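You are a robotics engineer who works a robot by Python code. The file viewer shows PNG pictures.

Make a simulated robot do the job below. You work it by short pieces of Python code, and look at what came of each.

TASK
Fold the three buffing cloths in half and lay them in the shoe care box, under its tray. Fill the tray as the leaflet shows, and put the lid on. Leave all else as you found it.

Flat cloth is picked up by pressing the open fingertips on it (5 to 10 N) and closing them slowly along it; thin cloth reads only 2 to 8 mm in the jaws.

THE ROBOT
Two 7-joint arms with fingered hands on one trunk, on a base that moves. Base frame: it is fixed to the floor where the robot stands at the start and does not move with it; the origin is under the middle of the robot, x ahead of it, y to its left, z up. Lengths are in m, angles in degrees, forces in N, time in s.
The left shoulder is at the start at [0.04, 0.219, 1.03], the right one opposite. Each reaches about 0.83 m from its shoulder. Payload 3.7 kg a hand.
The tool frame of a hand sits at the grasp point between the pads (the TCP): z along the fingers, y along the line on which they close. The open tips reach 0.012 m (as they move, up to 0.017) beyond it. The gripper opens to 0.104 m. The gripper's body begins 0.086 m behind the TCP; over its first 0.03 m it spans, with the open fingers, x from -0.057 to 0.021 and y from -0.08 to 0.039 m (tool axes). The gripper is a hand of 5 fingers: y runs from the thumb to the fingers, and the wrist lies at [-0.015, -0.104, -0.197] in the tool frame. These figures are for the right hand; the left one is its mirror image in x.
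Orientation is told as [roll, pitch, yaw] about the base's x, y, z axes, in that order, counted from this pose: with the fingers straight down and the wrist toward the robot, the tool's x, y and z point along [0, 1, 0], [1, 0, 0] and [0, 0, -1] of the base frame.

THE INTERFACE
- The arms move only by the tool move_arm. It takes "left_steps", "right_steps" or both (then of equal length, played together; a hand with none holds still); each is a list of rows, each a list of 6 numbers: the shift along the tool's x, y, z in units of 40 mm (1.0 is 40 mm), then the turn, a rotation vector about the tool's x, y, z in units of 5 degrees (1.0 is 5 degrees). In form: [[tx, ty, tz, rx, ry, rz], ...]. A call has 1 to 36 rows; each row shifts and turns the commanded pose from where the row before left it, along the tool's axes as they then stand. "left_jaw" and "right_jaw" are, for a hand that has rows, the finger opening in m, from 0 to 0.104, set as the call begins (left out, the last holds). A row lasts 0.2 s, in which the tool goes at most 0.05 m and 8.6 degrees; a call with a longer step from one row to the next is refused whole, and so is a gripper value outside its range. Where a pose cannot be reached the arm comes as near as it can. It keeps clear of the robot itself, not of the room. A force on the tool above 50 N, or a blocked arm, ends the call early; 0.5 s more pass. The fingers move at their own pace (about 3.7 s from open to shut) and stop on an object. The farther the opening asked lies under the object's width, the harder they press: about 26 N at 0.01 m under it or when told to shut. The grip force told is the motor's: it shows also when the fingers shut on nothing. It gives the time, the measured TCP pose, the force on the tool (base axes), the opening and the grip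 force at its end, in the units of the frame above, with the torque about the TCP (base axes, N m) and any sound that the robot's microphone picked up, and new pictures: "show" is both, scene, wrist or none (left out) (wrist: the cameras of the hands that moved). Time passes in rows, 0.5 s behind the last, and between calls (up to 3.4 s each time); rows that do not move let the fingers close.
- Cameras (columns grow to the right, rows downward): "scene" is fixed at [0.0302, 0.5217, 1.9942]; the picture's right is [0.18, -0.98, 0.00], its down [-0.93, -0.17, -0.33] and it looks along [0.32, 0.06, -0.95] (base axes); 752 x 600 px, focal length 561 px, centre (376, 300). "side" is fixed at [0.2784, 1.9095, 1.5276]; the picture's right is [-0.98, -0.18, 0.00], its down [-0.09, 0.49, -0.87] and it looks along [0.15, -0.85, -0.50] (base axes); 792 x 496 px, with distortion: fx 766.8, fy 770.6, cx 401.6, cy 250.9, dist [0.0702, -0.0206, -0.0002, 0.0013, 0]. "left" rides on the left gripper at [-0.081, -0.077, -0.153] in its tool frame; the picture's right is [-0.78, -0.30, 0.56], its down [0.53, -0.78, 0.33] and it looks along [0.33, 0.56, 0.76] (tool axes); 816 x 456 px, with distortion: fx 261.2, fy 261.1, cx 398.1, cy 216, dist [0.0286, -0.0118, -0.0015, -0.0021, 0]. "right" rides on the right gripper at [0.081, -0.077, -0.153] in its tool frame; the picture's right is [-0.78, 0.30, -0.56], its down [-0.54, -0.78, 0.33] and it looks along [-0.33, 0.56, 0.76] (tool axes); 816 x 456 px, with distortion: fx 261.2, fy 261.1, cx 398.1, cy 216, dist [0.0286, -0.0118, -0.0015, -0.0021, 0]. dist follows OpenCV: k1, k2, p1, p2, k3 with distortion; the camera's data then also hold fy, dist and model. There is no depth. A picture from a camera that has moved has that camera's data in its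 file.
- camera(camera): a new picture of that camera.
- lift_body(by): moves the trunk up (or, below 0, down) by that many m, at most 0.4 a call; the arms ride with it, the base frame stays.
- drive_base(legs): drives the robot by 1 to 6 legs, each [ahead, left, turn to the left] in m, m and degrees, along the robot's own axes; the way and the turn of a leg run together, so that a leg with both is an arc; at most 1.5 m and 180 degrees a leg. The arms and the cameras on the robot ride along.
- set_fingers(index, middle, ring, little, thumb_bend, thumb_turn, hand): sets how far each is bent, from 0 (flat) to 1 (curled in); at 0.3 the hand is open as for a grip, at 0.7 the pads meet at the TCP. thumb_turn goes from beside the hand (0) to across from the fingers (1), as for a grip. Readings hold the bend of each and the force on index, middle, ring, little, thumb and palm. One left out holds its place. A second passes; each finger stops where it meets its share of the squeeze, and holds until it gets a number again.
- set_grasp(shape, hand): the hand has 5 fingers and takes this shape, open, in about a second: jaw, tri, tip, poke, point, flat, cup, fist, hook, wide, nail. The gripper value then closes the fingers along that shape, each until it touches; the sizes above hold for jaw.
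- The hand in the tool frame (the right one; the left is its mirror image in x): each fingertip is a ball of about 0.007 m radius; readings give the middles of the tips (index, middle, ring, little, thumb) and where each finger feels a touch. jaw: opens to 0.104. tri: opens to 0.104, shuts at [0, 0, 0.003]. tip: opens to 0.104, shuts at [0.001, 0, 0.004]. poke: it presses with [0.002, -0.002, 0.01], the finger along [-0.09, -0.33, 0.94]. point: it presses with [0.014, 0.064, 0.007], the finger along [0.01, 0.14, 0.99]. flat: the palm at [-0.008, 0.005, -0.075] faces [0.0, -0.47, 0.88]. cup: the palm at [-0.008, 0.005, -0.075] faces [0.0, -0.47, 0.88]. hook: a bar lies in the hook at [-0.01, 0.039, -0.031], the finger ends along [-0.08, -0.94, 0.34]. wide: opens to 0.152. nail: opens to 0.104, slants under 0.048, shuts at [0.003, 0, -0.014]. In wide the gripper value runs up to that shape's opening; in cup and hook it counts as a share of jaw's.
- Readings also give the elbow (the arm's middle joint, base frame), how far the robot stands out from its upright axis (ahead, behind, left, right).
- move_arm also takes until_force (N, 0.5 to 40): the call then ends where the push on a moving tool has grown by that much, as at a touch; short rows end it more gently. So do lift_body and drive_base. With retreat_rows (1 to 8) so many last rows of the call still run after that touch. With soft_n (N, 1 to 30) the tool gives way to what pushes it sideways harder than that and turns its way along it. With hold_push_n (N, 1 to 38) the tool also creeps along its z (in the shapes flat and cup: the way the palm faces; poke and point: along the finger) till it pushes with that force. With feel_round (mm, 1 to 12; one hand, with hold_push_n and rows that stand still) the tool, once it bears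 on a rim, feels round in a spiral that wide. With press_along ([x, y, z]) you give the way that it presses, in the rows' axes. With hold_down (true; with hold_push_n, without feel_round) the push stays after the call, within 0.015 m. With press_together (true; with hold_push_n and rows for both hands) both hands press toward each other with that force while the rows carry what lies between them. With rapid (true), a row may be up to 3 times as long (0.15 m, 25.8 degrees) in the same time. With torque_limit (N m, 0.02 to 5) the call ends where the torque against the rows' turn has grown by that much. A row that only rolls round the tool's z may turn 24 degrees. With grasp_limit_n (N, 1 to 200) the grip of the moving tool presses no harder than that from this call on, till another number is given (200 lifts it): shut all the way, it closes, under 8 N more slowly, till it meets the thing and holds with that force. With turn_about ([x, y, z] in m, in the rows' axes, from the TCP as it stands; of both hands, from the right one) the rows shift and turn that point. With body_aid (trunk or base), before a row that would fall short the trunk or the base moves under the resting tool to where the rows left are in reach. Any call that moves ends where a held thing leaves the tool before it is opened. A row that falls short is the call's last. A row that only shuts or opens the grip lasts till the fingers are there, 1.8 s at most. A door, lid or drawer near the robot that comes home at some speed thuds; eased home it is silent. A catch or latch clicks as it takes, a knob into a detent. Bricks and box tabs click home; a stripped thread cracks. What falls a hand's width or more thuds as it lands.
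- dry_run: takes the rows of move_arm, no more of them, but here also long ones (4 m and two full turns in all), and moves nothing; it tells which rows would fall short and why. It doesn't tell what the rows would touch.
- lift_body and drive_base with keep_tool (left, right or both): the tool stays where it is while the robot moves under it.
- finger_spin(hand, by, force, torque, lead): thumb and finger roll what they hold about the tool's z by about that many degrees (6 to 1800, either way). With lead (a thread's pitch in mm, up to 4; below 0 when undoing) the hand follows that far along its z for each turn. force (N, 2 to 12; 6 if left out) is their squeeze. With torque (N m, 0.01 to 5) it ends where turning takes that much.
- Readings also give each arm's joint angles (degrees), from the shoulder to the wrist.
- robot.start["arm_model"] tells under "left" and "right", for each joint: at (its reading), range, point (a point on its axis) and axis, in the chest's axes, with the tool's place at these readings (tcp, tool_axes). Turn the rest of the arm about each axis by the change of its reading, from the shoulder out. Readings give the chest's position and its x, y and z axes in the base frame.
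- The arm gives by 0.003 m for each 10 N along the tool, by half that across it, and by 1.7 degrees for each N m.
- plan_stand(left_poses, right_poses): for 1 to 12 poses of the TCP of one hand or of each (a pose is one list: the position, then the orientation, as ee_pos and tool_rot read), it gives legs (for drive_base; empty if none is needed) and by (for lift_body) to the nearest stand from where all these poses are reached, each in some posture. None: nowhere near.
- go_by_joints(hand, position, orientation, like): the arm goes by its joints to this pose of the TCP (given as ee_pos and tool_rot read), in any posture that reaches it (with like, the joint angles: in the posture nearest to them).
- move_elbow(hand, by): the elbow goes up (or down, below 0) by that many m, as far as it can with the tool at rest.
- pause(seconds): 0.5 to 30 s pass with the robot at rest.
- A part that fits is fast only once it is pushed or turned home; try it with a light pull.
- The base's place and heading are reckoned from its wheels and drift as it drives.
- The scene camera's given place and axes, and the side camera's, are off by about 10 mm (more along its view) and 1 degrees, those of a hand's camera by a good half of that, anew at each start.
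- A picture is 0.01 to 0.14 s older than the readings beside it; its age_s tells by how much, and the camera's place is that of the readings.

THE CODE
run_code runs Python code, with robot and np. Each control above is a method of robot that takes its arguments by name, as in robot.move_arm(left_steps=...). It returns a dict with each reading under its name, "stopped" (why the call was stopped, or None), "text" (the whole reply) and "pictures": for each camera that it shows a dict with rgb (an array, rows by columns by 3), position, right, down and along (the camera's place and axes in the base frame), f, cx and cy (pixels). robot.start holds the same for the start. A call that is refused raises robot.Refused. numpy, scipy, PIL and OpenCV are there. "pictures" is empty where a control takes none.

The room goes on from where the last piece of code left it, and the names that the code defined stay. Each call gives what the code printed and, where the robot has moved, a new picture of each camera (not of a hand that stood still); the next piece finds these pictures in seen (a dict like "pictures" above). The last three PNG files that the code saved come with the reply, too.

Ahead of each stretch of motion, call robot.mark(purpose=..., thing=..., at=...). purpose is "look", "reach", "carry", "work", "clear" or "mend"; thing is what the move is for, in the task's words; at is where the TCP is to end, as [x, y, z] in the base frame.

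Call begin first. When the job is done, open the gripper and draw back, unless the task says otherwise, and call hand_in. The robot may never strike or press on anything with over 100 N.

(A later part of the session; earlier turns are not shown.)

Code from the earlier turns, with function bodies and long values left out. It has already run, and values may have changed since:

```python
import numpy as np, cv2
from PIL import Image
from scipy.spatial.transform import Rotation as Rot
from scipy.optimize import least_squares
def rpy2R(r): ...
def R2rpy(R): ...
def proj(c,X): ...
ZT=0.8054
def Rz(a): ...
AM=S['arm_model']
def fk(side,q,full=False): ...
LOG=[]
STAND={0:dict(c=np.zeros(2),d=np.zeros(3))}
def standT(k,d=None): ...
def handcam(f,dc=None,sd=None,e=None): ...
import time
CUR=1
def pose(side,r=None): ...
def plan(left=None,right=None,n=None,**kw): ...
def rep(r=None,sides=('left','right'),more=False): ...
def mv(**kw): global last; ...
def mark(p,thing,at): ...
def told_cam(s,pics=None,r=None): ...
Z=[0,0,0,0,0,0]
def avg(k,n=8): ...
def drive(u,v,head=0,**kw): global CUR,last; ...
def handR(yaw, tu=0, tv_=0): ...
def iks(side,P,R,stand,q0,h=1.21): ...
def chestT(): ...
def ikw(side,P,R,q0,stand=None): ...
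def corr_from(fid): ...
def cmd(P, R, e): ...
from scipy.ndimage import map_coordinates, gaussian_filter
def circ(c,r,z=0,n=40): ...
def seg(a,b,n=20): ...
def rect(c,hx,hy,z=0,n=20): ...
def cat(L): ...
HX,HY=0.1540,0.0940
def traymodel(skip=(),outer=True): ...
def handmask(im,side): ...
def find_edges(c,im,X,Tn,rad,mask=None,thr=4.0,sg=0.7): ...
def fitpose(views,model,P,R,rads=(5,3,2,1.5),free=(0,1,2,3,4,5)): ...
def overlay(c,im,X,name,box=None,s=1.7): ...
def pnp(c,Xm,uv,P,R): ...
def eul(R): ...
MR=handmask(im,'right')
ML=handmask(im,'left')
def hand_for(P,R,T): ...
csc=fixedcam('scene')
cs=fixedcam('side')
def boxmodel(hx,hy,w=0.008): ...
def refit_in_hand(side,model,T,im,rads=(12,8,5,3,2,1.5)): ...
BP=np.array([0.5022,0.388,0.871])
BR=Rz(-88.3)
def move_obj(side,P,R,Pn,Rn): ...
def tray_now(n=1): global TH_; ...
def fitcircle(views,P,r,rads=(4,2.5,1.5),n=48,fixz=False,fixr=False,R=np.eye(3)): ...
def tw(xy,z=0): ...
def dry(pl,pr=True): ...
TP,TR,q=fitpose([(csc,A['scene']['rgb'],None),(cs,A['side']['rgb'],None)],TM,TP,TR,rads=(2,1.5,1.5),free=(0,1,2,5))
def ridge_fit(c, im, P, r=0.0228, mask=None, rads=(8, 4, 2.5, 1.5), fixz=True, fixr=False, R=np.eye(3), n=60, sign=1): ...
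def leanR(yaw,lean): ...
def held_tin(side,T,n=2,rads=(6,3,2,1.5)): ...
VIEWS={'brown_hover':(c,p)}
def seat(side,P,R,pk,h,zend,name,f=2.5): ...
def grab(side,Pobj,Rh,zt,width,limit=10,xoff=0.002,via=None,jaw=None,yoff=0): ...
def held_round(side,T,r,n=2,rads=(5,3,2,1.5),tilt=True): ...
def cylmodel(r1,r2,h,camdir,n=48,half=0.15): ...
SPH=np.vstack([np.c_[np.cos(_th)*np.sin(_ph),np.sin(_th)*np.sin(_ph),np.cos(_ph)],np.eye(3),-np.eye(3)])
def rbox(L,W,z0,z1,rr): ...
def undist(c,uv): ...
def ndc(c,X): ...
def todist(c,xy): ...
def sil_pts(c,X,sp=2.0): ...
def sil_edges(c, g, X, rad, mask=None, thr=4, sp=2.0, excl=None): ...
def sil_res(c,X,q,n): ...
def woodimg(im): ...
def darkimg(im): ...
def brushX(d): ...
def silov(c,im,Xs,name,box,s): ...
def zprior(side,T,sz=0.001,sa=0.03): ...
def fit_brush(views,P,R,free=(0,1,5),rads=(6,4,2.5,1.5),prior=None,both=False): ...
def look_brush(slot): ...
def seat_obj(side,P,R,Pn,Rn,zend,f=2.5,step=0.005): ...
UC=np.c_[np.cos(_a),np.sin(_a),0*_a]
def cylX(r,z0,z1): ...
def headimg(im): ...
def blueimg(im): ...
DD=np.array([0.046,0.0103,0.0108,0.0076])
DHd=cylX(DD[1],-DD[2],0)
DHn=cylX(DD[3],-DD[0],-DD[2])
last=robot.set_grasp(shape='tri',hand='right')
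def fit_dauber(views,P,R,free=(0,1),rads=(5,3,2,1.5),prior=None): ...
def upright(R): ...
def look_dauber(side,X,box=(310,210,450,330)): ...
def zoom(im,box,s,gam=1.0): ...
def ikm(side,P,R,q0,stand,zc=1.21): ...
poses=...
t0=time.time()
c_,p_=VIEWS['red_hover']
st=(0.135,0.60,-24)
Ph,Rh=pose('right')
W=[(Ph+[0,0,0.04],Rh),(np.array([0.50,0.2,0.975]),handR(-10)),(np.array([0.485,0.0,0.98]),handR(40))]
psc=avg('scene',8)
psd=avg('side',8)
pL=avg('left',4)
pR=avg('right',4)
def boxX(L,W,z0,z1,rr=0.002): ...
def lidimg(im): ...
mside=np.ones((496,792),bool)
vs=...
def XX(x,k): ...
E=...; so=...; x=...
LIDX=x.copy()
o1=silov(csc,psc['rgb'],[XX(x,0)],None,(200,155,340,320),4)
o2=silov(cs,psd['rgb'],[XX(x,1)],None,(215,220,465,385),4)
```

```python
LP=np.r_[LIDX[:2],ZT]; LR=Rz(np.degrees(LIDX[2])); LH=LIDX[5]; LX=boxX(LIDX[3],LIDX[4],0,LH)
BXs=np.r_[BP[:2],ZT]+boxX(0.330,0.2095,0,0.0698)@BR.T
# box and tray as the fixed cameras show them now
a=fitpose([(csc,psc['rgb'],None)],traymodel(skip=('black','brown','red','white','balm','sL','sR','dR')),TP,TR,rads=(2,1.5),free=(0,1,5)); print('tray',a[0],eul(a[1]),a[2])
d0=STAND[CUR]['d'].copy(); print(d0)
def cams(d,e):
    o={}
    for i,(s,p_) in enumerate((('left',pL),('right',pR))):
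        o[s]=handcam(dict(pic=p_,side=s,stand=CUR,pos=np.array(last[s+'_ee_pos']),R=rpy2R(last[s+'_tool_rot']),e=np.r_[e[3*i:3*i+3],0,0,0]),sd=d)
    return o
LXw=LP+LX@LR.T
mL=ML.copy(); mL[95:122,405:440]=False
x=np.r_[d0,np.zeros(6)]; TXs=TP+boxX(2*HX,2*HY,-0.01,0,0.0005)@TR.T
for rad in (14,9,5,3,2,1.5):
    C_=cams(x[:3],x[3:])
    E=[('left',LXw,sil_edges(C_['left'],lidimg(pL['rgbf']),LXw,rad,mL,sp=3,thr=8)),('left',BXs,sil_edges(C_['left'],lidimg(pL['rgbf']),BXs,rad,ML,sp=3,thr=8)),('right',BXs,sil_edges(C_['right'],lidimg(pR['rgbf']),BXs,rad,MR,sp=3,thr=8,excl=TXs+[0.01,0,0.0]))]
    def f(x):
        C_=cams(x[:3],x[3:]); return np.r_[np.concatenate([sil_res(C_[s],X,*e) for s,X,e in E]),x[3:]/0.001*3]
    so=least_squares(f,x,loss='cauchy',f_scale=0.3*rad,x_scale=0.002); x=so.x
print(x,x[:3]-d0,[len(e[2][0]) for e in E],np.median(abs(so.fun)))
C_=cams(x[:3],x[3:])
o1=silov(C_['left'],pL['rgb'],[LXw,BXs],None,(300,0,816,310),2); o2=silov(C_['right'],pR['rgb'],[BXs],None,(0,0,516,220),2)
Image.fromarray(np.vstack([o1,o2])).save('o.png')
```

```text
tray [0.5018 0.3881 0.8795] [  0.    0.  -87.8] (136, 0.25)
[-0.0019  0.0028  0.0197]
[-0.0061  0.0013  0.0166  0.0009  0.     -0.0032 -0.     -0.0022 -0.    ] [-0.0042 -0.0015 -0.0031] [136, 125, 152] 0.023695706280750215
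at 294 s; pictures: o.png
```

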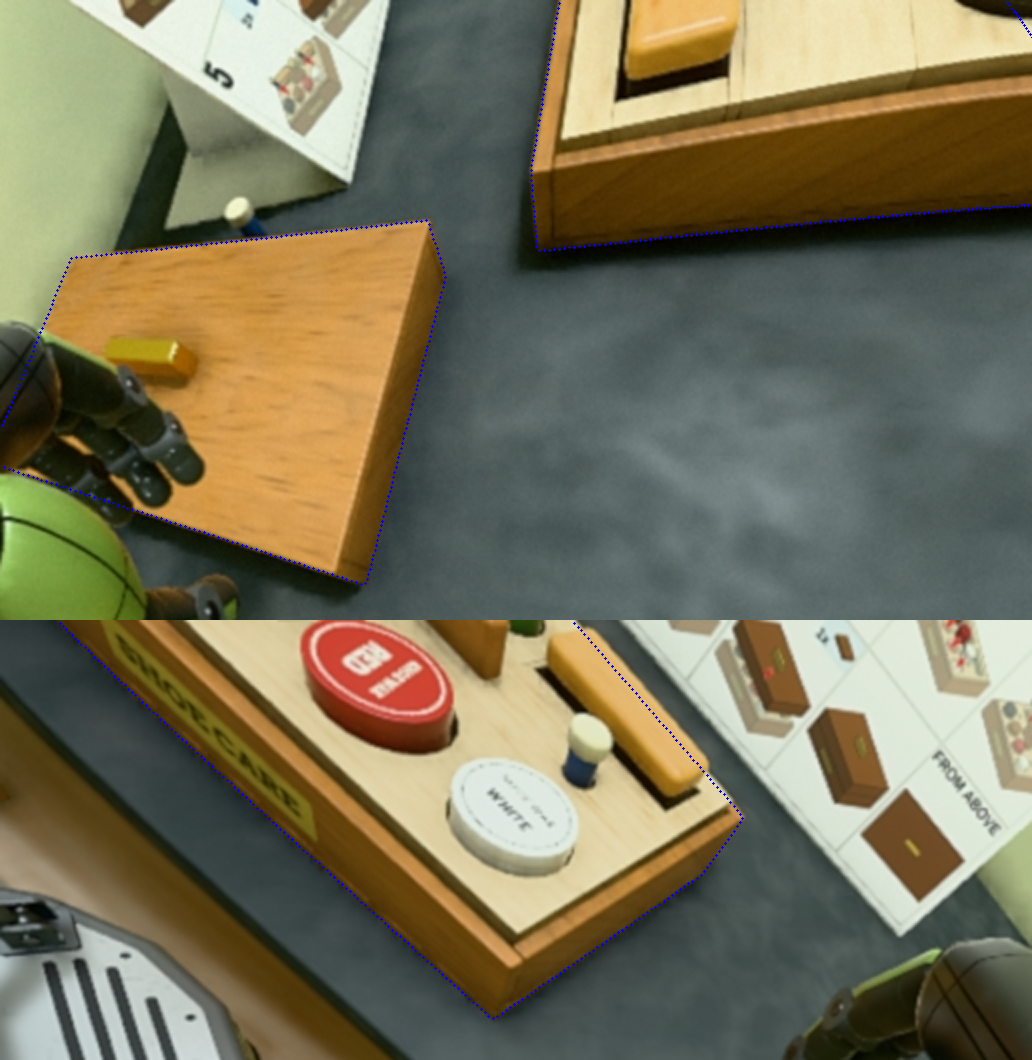

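```python
STAND[CUR]['d']=x[:3]+[0.0009,0,0]
D1=np.array([0.8068,0.5251,ZT+DD[0]])
for k in ('white_hover',):
    a=fit_dauber([(VIEWS[k][0],VIEWS[k][1]['rgbf'],None)],D1,np.eye(3)); print(k,a[0],a[2])
a=fit_dauber([(csc,psc['rgbf'],None)],D1,np.eye(3),rads=(2,1.5)); print('scene',a[0],a[2]); D1=a[0]
Rg=handR(4); g=np.r_[D1[:2],0.8465]
W=[(np.array([g[0]-0.01,g[1]+0.05,0.935]),Rg),(np.r_[g[0],g[1]+0.008,0.905],Rg),(np.r_[g[0],g[1]+0.004,0.877],Rg)]
if dry(plan(left=W+[(g,Rg)])):
    last=robot.set_grasp(shape='tri',hand='left'); LOG.append(last)
    mv(**plan(left=W,step=0.03,smooth=0.012),left_jaw=0.036); rep(sides=['left'],more=True)
    p=avg('left',4); c=told_cam('left',{'left':p}); VIEWS['d1_hover']=(c,p)
    Pk,Rk,qq=fit_dauber([(c,p['rgbf'],None)],D1,np.eye(3),rads=(7,5,3,2,1.5)); print(Pk,qq)
    print(fit_dauber([(c,p['rgbf'],None)],Pk,np.eye(3),free=(0,1,2),rads=(2,1.5))[::2])
    silov(c,p['rgb'],[Pk+DHd,Pk+DHn],'o.png',(350,200,500,340),6)
```

```text
white_hover [0.8084 0.5258 0.847 ] ([(52, 36)], 0.25)
scene [0.8091 0.525  0.847 ] ([(21, 9)], 0.27)
every row is in reach
t 299.1 stopped: None {}
  left [0.8094 0.5296 0.8774] [0.  0.1 4.2] F [0.1 0.4 0.3] w 0.0372 ff [0.0, 0.0, 0.1, 0.0, 0.0, 0.0] q [ 60  26 -62  70  27 -78  68]
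     tips [[-0.0079, 0.0249, 0.0038], [0.0087, 0.0248, 0.0036], [0.0247, -0.0071, -0.0543], [0.0374, -0.0078, -0.061], [0.0, -0.0256, 0.0034]] T [-0.05, 0.02, -0.04] grip 0.1
[0.8091 0.5272 0.847 ] ([(61, 30)], 0.24)
(array([0.8086, 0.5265, 0.8484]), ([(61, 30)], 0.22))
at 299 s; pictures: scene, left, side, o.png
```

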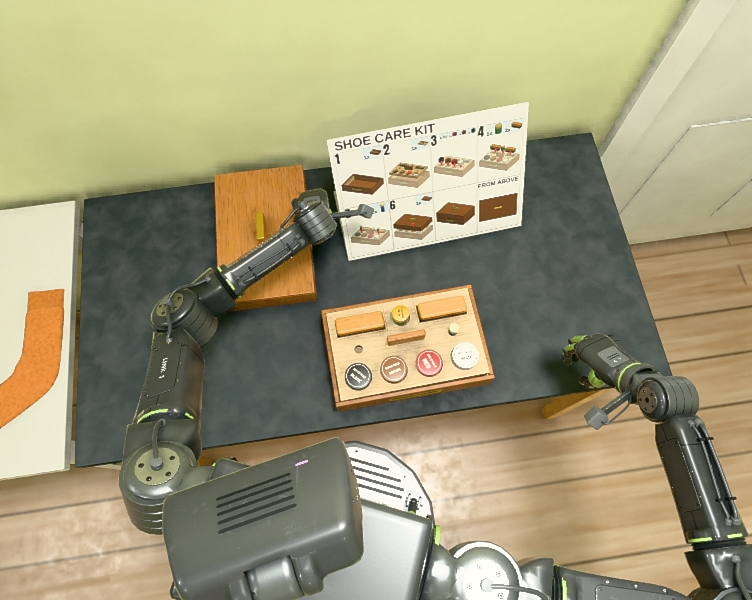

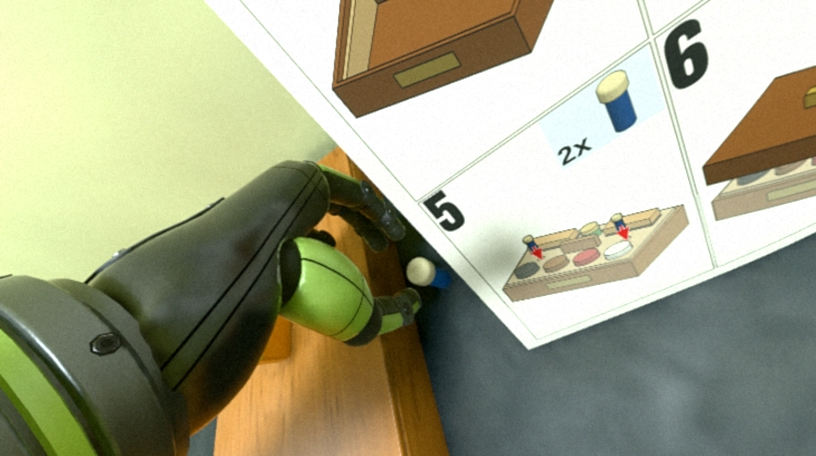

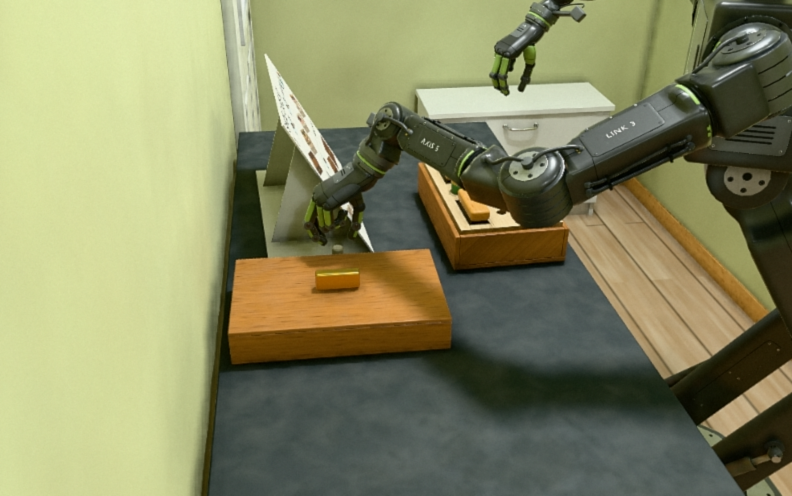

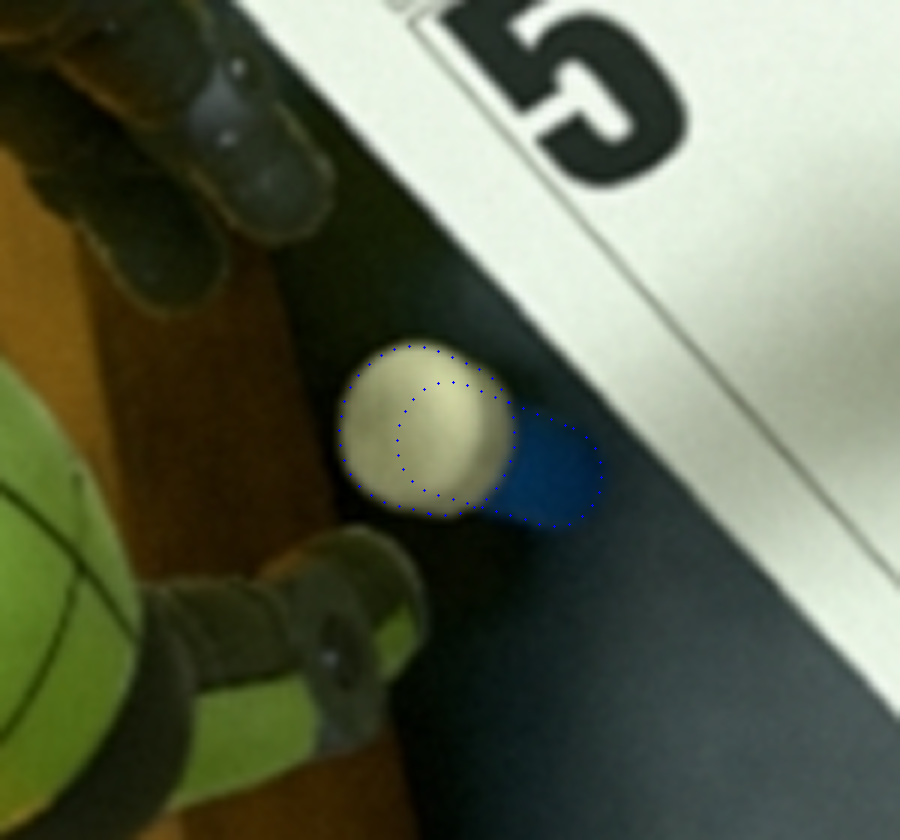

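```python
Ph,Rh=pose('left'); tips=np.array(last['left_fingertips'])[[0,1,4]]; Xs=[Ph+Rh@t+SPH*0.007 for t in tips]
pp=dict(p); g_=(255*(p['rgbf']/255)**0.6).astype(np.uint8)
o1=silov(c,g_,Xs+[Pk+DHd],None,(350,200,470,330),7)
ps=avg('side',8); g2=(255*(ps['rgbf']/255)**0.6).astype(np.uint8)
o2=silov(cs,g2,Xs+[Pk+DHd],None,(305,205,375,270),14)
Image.fromarray(np.hstack([o1,o2])).save('o.png'); print(Rh.T@(Pk-Ph), standT(CUR)[0]@np.array(last['left_elbow'])+standT(CUR)[1])
```

```text
[-0.0024 -0.0004  0.0304] [0.5461 0.7873 1.0721]
at 299 s; pictures: o.png
```

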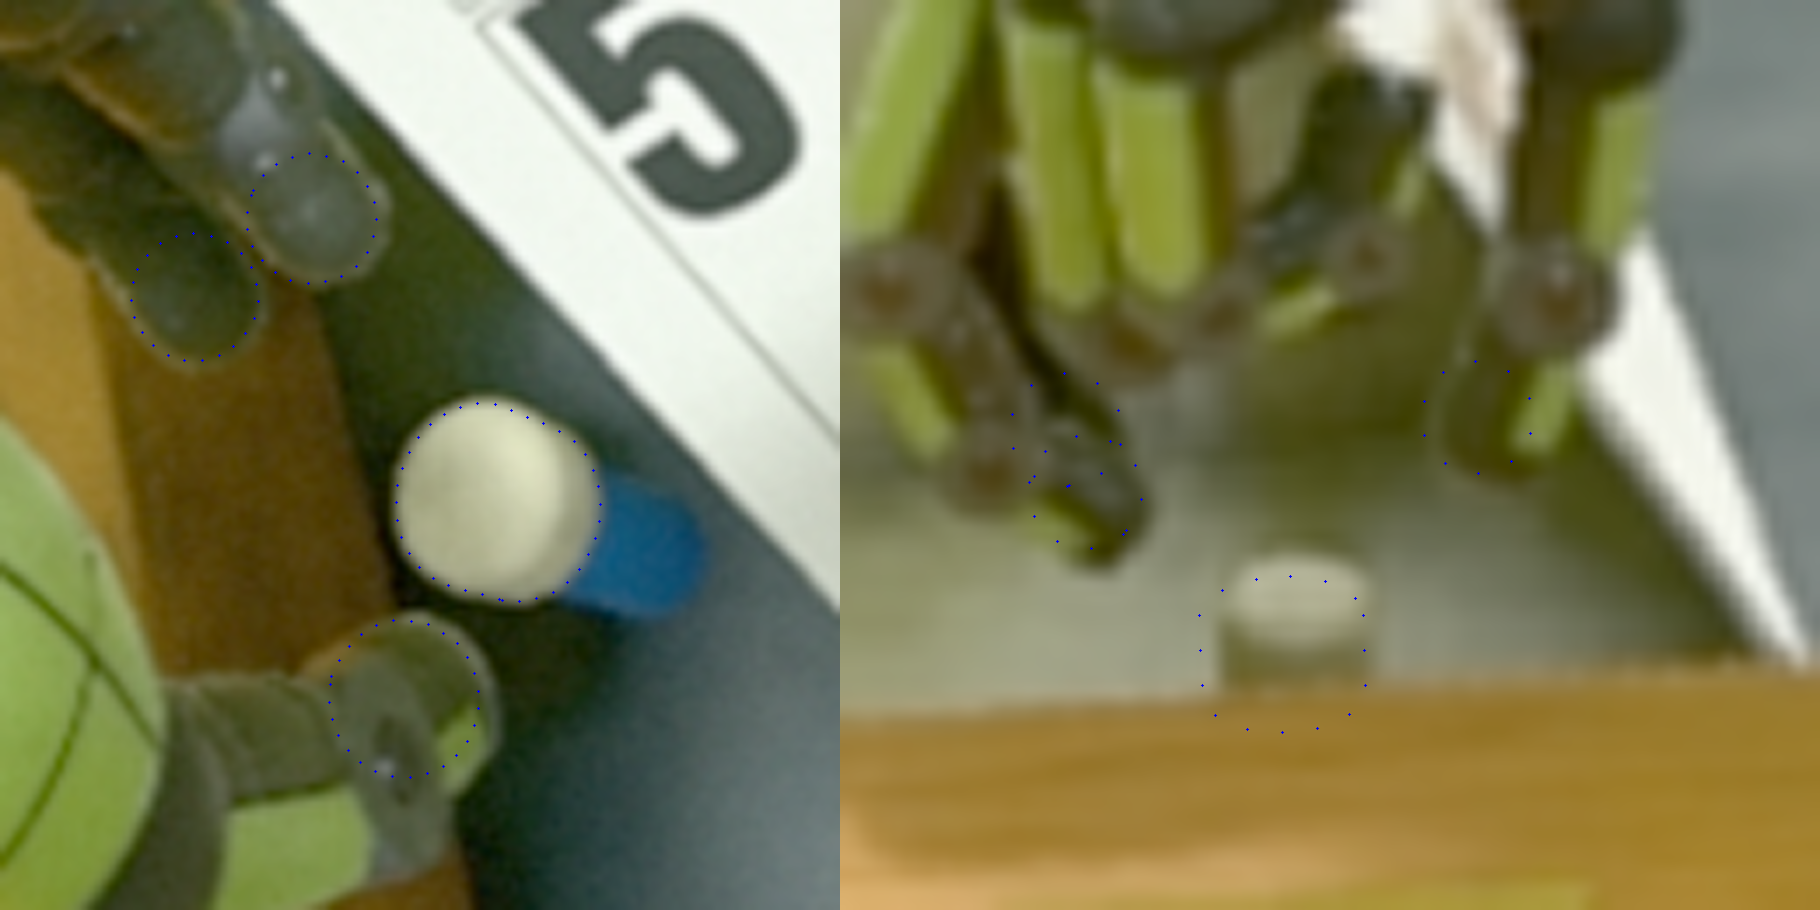

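```python
Pk=np.array([0.8084,0.5263,0.8488])
Td=grab('left',Pk,Rg,0.8478,0.012,limit=7,xoff=0.0003,yoff=-0.002)
print(last['left_touch'])
p=avg('left',4); c=told_cam('left',{'left':p})
P,R,qq=fit_dauber([(c,p['rgbf'],None)],Pk,np.eye(3),free=(0,1,2,3,4),prior=zprior('left',Td,sz=0.0003,sa=0.1)); print(P,eul(R),qq,'foot',P-R[:,2]*DD[0])
ps=avg('side',6)
Image.fromarray(np.hstack([silov(c,p['rgb'],[P+DHd@R.T,P+DHn@R.T],None,(350,200,470,320),7),zoom(ps['rgbf'],(305,210,375,270),14,0.6)])).save('o.png')
```

```text
t 301.3 stopped: None {}
  left [0.8059 0.5265 0.8474] [0.1 0.1 3.7] F [0.  0.1 0.1] w 0.0172 ff [2.6, 2.2, 0.1, 0.0, 4.6, 0.0] q [ 59  25 -65  68  26 -74  70]
     tips [[-0.009, 0.0139, 0.0037], [0.0094, 0.0141, 0.0041], [0.0254, -0.007, -0.0618], [0.0368, -0.0074, -0.0686], [0.0006, -0.0157, 0.002]] T [-0.02, 0.01, -0.02] grip 7.0
[[-0.0056, 0.0099, 0.0044], [0.0049, 0.0101, 0.0034], None, None, [0.0006, -0.009, 0.0019]]
[0.8082 0.5286 0.8471] [-2.9 -0.3  0. ] ([(66, 38)], 0.19) foot [0.8084 0.5262 0.8012]
at 301 s; pictures: scene, left, side, o.png
```

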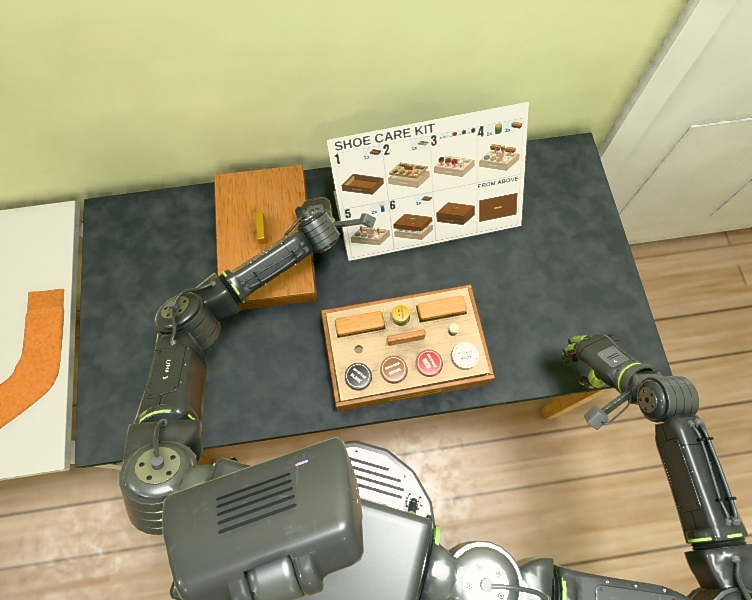

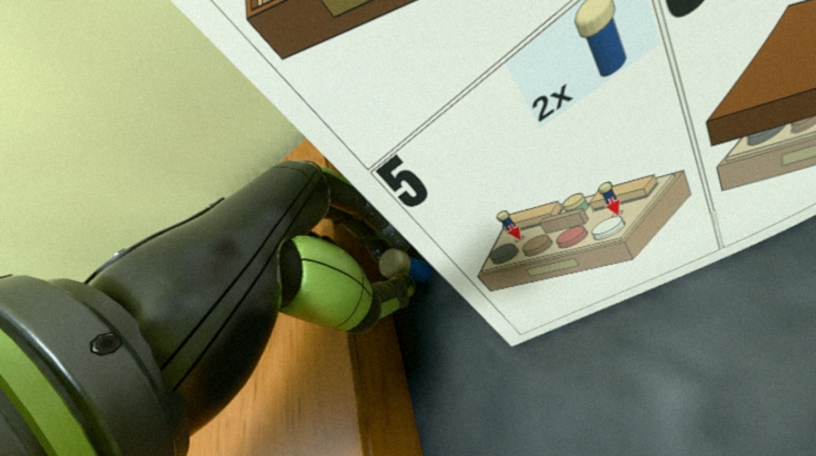

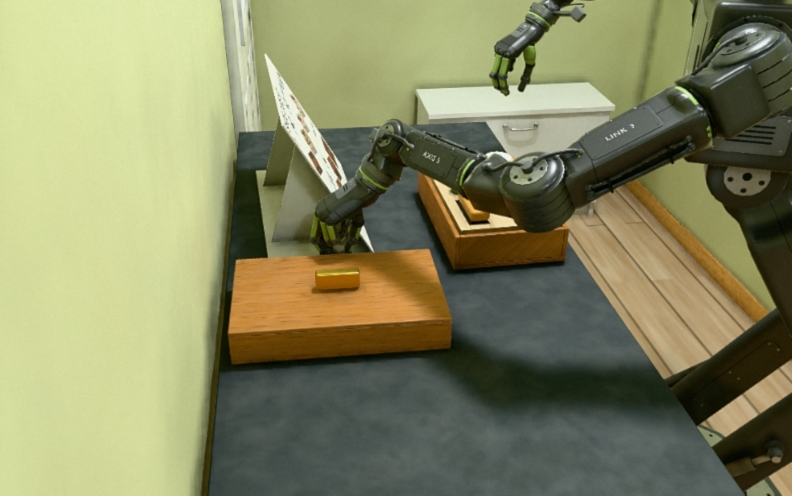

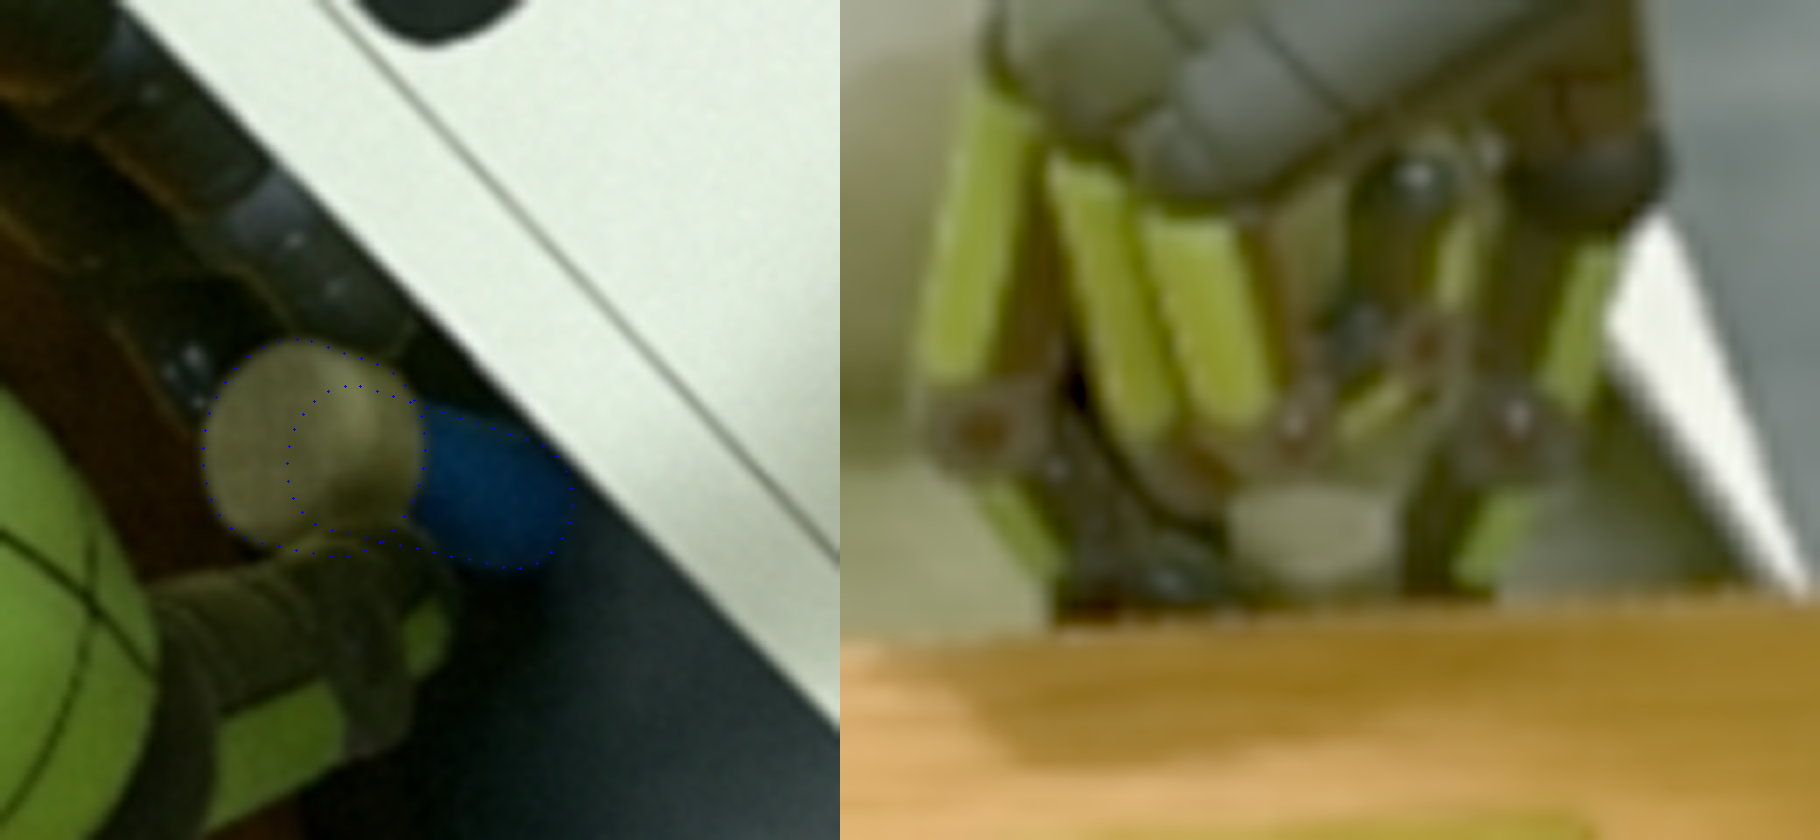

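```python
Ph,Rh=pose('left'); Td=(Rh.T@(P-Ph),Rh.T@R)
hov,Rp=hand_for(tw((-0.0993,0.004),0.046+0.007),Rz(10)@upright(R),Td); print(hov,R2rpy(Rp))
W=[(Ph+[0,0.001,0.05],Rh),(np.array([0.74,0.535,0.955]),None),(hov+[0.03,0.01,0.04],Rp),(hov+[0,0,0.025],Rp),(hov,Rp)]
pl=plan(left=W,step=0.035,smooth=0.012)
if dry(plan(left=W+[(hov-[0,0,0.025],Rp)])):
    mark('carry','second dauber',hov+[0,0,-0.023])
    mv(**pl); rep(sides=['left'],more=True)
    P,R,Pt,Rt,c,p=look_dauber('left',-0.0993,box=(350,200,490,320))
```

```text
[0.5004 0.4852 0.9327] [ 3.0108  0.2209 13.6807]
every row is in reach
t 304.5 stopped: None {}
  left [0.5003 0.4842 0.9319] [ 2.9  0.1 13.9] F [-0.2  0.3  0.2] w 0.0168 ff [2.9, 2.3, 0.0, 0.1, 5.0, 0.0] q [  88   13 -104  118   61 -110  141]
     tips [[-0.009, 0.0139, 0.0037], [0.0084, 0.0139, 0.0033], [0.0251, -0.004, -0.0645], [0.0369, -0.0054, -0.0713], [0.0006, -0.0157, 0.002]] T [-0.03, -0.02, -0.03] grip 6.4
dauber [0.5022 0.4867 0.9318] [-4.   3.  10.1] ([(44, 41)], 0.23) foot [0.5004 0.4831 0.886 ]
tray [0.5024 0.3863 0.882 ] [  0.    0.  -87.6] (74, 0.28) hole [0.5023 0.4857 0.882 ]
at 304 s; pictures: scene, left, side, o.png
```

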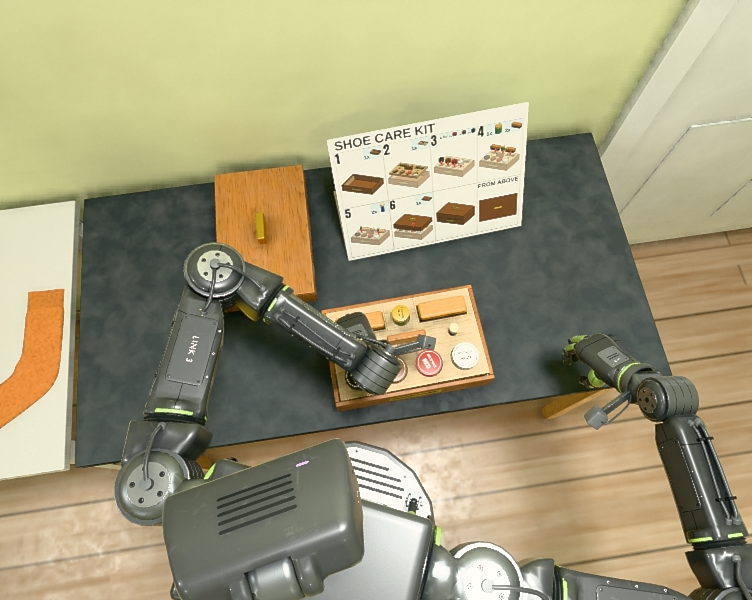

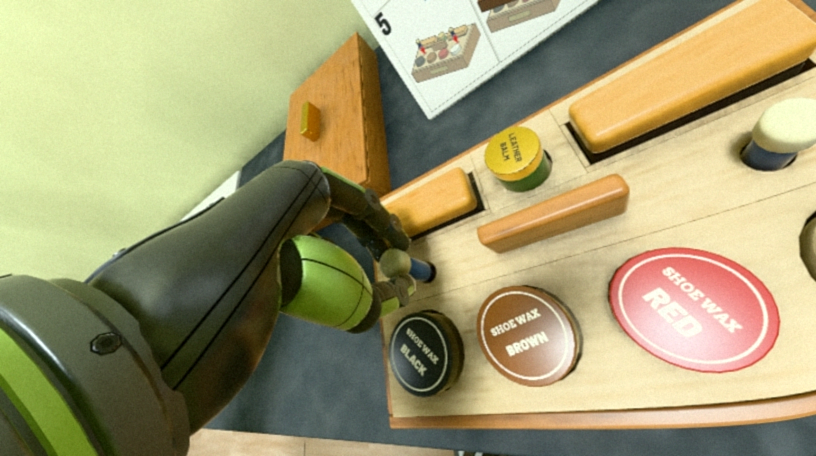

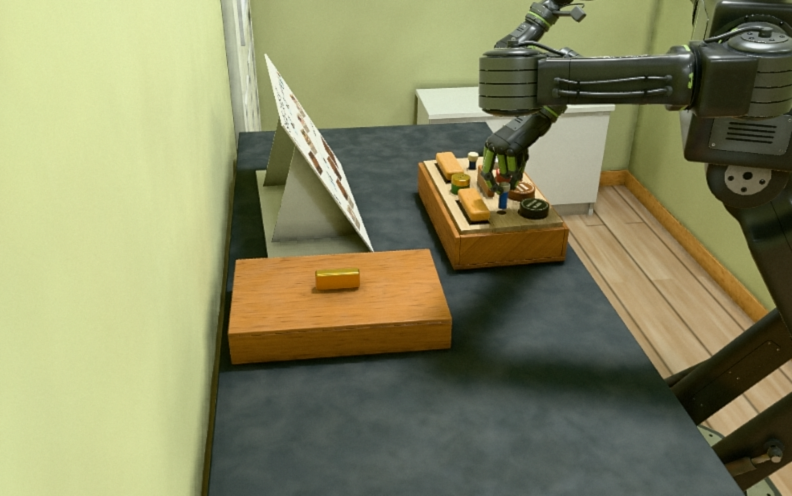

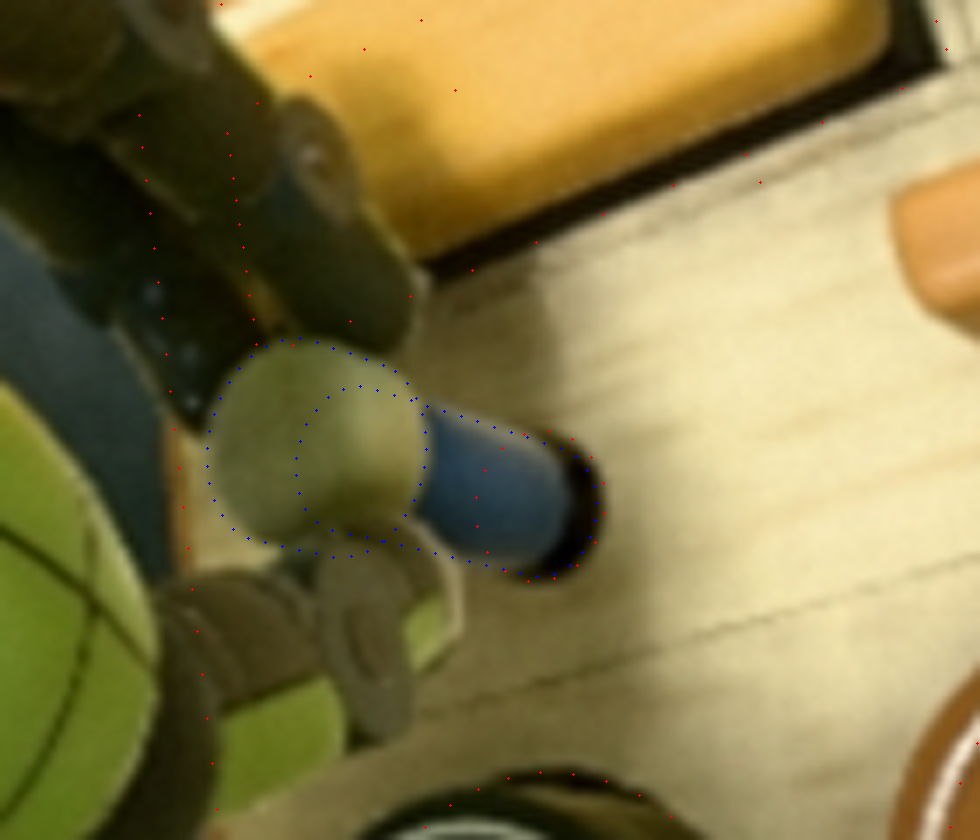

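```python
def blueimg(im): im=im.astype(float); return gaussian_filter(np.maximum(im[...,2]-im[...,0],-3),0.6)
p=avg('left',10); c=told_cam('left',{'left':p}); ps=avg('side',10); Ph,Rh=pose('left')
ring=circ((0,0),0.009,n=40); k=(ring[0]@np.array([-0.55,-0.83,0]))>-0.001
hz=fitpose([(c,p['rgb'],None)],(ring[0][k],ring[1][k]),Pt+Rt@np.r_[-0.0993,0.004,0],np.eye(3),rads=(2,1.5),free=(0,1)); hole=hz[0]; print('hole',hole,hz[2])
for zt in (0.9315,0.933,0.9343):
    P0=Ph+Rh@Td[0]; d=P0-c['t']; P0=P0+d*(zt-P0[2])/d[2]
    a=fit_dauber([(c,p['rgbf'],None)],P0,Rh@Td[1],free=(0,1,3,4),rads=(2.5,2,1.5)); print(a[0],eul(a[1]),a[2],'foot-hole',a[0]-a[1][:,2]*DD[0]-hole)
    if zt==0.933: P,R=a[0],a[1]
o1=silov(c,zoom(p['rgbf'],(0,0,816,456),1,0.7),[P+DHd@R.T,P+DHn@R.T,hole+UC*0.009],None,(370,235,450,295),10)
o2=zoom(ps['rgbf'],(483,180,523,220),15,0.6)
Image.fromarray(np.hstack([o1,o2])).save('o.png')
```

```text
hole [0.5021 0.4859 0.882 ] (21, 0.04)
[0.5023 0.4862 0.9315] [ 3.2  2.1 10.2] ([(43, 21)], 0.19) foot-hole [-0.0019  0.0025  0.0036]
[0.5017 0.4852 0.933 ] [ 3.3  1.8 10.2] ([(43, 20)], 0.22) foot-hole [-0.0023  0.0017  0.0051]
[0.501  0.4844 0.9343] [ 3.7  1.1 10.2] ([(46, 22)], 0.26) foot-hole [-0.0026  0.0012  0.0064]
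at 304 s; pictures: o.png
```

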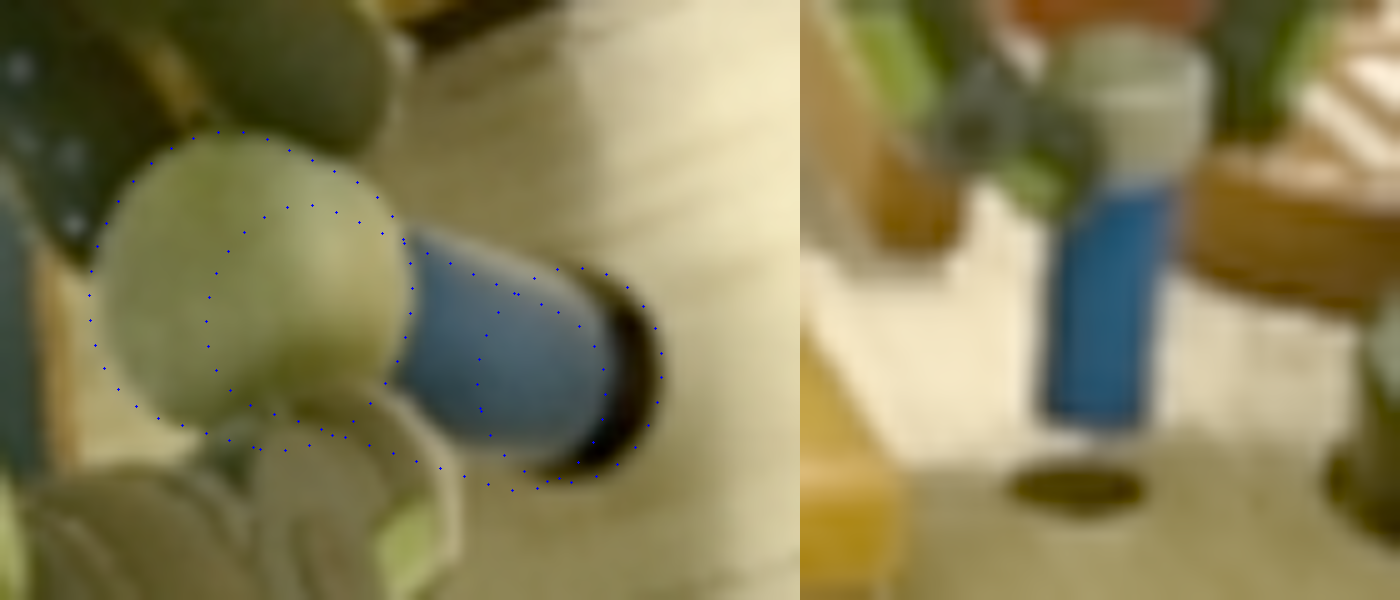

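```python
from scipy.optimize import minimize
# render-and-compare free: hole centre in the side picture
hs=fitpose([(cs,ps['rgb'],None)],circ((0,0),0.009,n=40),tw((-0.0993,0.004)),np.eye(3),rads=(2,1.5,1),free=(0,1)); print('hole side',hs[0],hs[2],tw((-0.0993,0.004)),proj(cs,hs[0]))
dk=darkimg(ps['rgbf']); dks=-gaussian_filter(ps['rgbf'][...,0],0.4)
def fit2(P,R):
    off=hs[0]-hole
    for rad in (2.5,2,1.5):
        e1=sil_edges(c,headimg(p['rgbf']),P+DHd@R.T,rad,None,sp=1.5,thr=8)
        g=-gaussian_filter(p['rgbf'][...,0],0.6)
        e2=sil_edges(c,g,P+DHn@R.T,rad,None,thr=6,excl=P+DHd@R.T,sp=1.5)
        e3=sil_edges(c,-g,P+DHn@R.T,rad,None,thr=6,excl=P+DHd@R.T,sp=1.5)
        u2=todist(c,e2[0]); k2=(u2[:,0]<424)&((u2[:,1]<268)|(u2[:,0]>415.5)); u3=todist(c,e3[0]); k3=u3[:,0]>425
        q=np.vstack([e2[0][k2],e3[0][k3]])
        e4=sil_edges(cs,dks,P+off+DHn@R.T,rad,None,thr=15,excl=P+off+DHd@R.T,sp=0.7); u4=todist(cs,e4[0]); k4=u4[:,1]>198
        def f(v):
            Rn=Rot.from_rotvec(np.r_[v[3:],0]).as_matrix()@R; Pn=P+v[:3]
            return np.r_[sil_res(c,Pn+DHd@Rn.T,*e1)*0.7,sil_res(c,Pn+DHn@Rn.T,q,None),sil_res(cs,Pn+off+DHn@Rn.T,e4[0][k4],None)*1.5]
        so=least_squares(f,np.zeros(5),loss='cauchy',f_scale=0.4*rad,x_scale=[.002]*3+[.03]*2); v=so.x; P=P+v[:3]; R=Rot.from_rotvec(np.r_[v[3:],0]).as_matrix()@R
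        print(P,eul(R),len(e1[0]),len(q),k4.sum(),np.median(abs(so.fun)).round(2),'foot-hole',P-R[:,2]*DD[0]-hole)
    return P,R,off
P,R,off=fit2(np.array([0.501,0.4835,0.9365]),Rz(10))
Xt=[Ph+Rh@t+SPH*0.007 for t in np.array(last['left_fingertips'])[[0,1,4]]]
o1=silov(c,zoom(p['rgbf'],(0,0,816,456),1,0.7),[P+DHd@R.T,P+DHn@R.T,hole+UC*0.009],None,(370,235,450,295),10)
def silov2(c,im,Xs,box,s,sp=0.8):
    P_=np.vstack([c['t']+np.c_[sil_pts(c,X,sp)[0],np.ones(len(sil_pts(c,X,sp)[0]))]@c['R'].T for X in Xs]); return overlay(c,im,P_,None,box,s)
o2=silov2(cs,zoom(ps['rgbf'],(0,0,792,496),1,0.6),[P+off+DHd@R.T,P+off+DHn@R.T,hs[0]+UC*0.009]+[X+off for X in Xt],(483,180,523,220),15)
Image.fromarray(np.hstack([o1,o2])).save('o.png'); print(off, Ph)
```

```text
hole side [0.5021 0.4894 0.8795] (40, 0.24) [0.5023 0.4876 0.8795] [[500.9447 212.1601]]
[0.4993 0.4824 0.9377] [ 1.8 -2.  10. ] 50 32 41 0.31 foot-hole [-0.0014 -0.0018  0.0098]
[0.4991 0.4824 0.9378] [ 1.8 -2.3 10. ] 51 30 40 0.29 foot-hole [-0.0014 -0.0018  0.0099]
[0.4991 0.4824 0.9378] [ 1.8 -2.4 10. ] 50 30 40 0.25 foot-hole [-0.0014 -0.0018  0.0098]
[-0.      0.0035 -0.0025] [0.5003 0.4842 0.9319]
at 304 s; pictures: o.png
```

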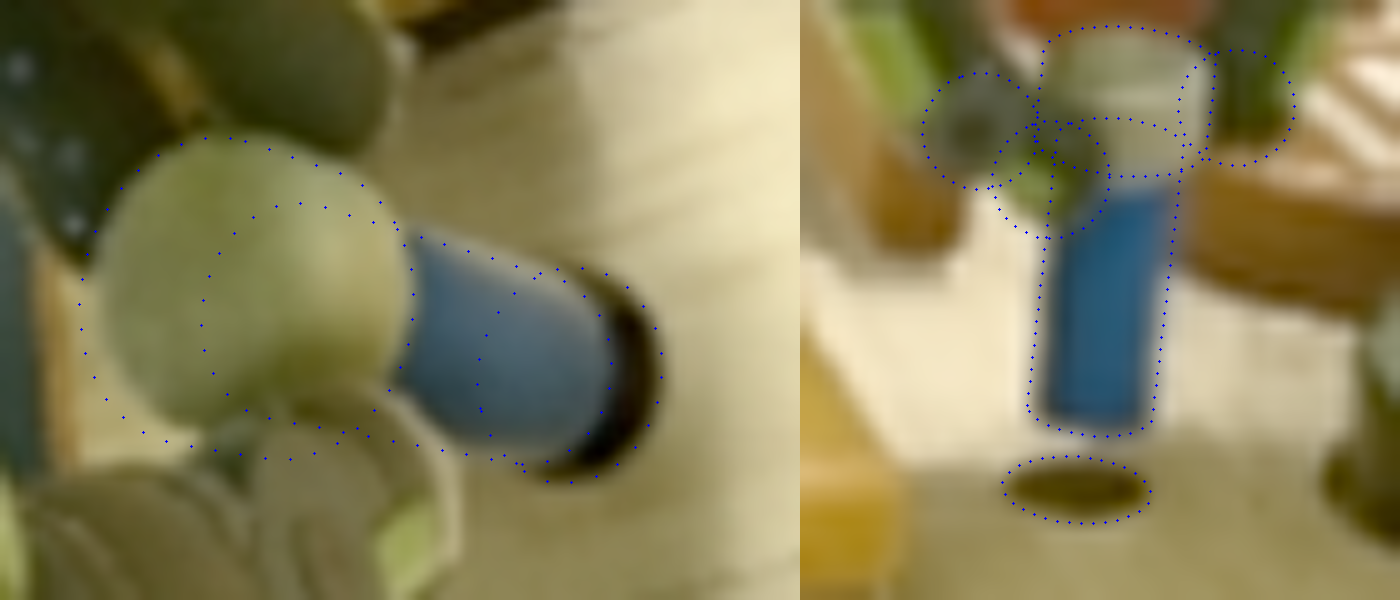

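```python
foot=P-R[:,2]*DD[0]; R=Rot.from_euler('xyz',[1.2,-1.5,0],degrees=True).as_matrix()@Rz(10); P=foot+R[:,2]*DD[0]
Ph,Rh=pose('left'); Td=(Rh.T@(P-Ph),Rh.T@R)
g1=hand_for(hole+[0,0,0.046+0.003],upright(R),Td); print(g1[0]-Ph,R2rpy(g1[1]))
mv(**plan(left=[g1],n=2)); rep(sides=['left'])
p=avg('left',10); c=told_cam('left',{'left':p}); ps=avg('side',10); Ph,Rh=pose('left')
hs=fitpose([(cs,ps['rgb'],None)],circ((0,0),0.009,n=40),hs[0],np.eye(3),rads=(1,),free=(0,))
P2=Ph+Rh@Td[0]; R2=Rh@Td[1]; print('foot by hand',P2-R2[:,2]*DD[0]-hole)
o1=silov(c,zoom(p['rgbf'],(0,0,816,456),1,0.7),[P2+DHd@R2.T,P2+DHn@R2.T,hole+UC*0.009],None,(370,235,450,295),10)
o2=silov2(cs,zoom(ps['rgbf'],(0,0,792,496),1,0.6),[P2+off+DHd@R2.T,P2+off+DHn@R2.T,hole+off+UC*0.009],(483,180,523,220),15)
Image.fromarray(np.vstack([np.hstack([o1,o2]),np.hstack([zoom(p['rgbf'],(370,235,450,295),10,0.7),zoom(ps['rgbf'],(483,180,523,220),15,0.6)])])).save('o.png')
```

```text
[ 0.0024  0.0026 -0.0068] [ 2.0942  1.8437 13.8589]
t 305.3 stopped: None {}
  left [0.5031 0.4866 0.9247] [ 2.2  1.9 13.8] F [ 0.3  0.1 -0.2] w 0.0168 ff [2.9, 2.3, 0.0, 0.0, 5.2, 0.0] q [  90   14 -107  118   63 -105  142]
foot by hand [ 0.0004 -0.0002  0.0026]
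at 305 s; pictures: scene, left, side, o.png
```

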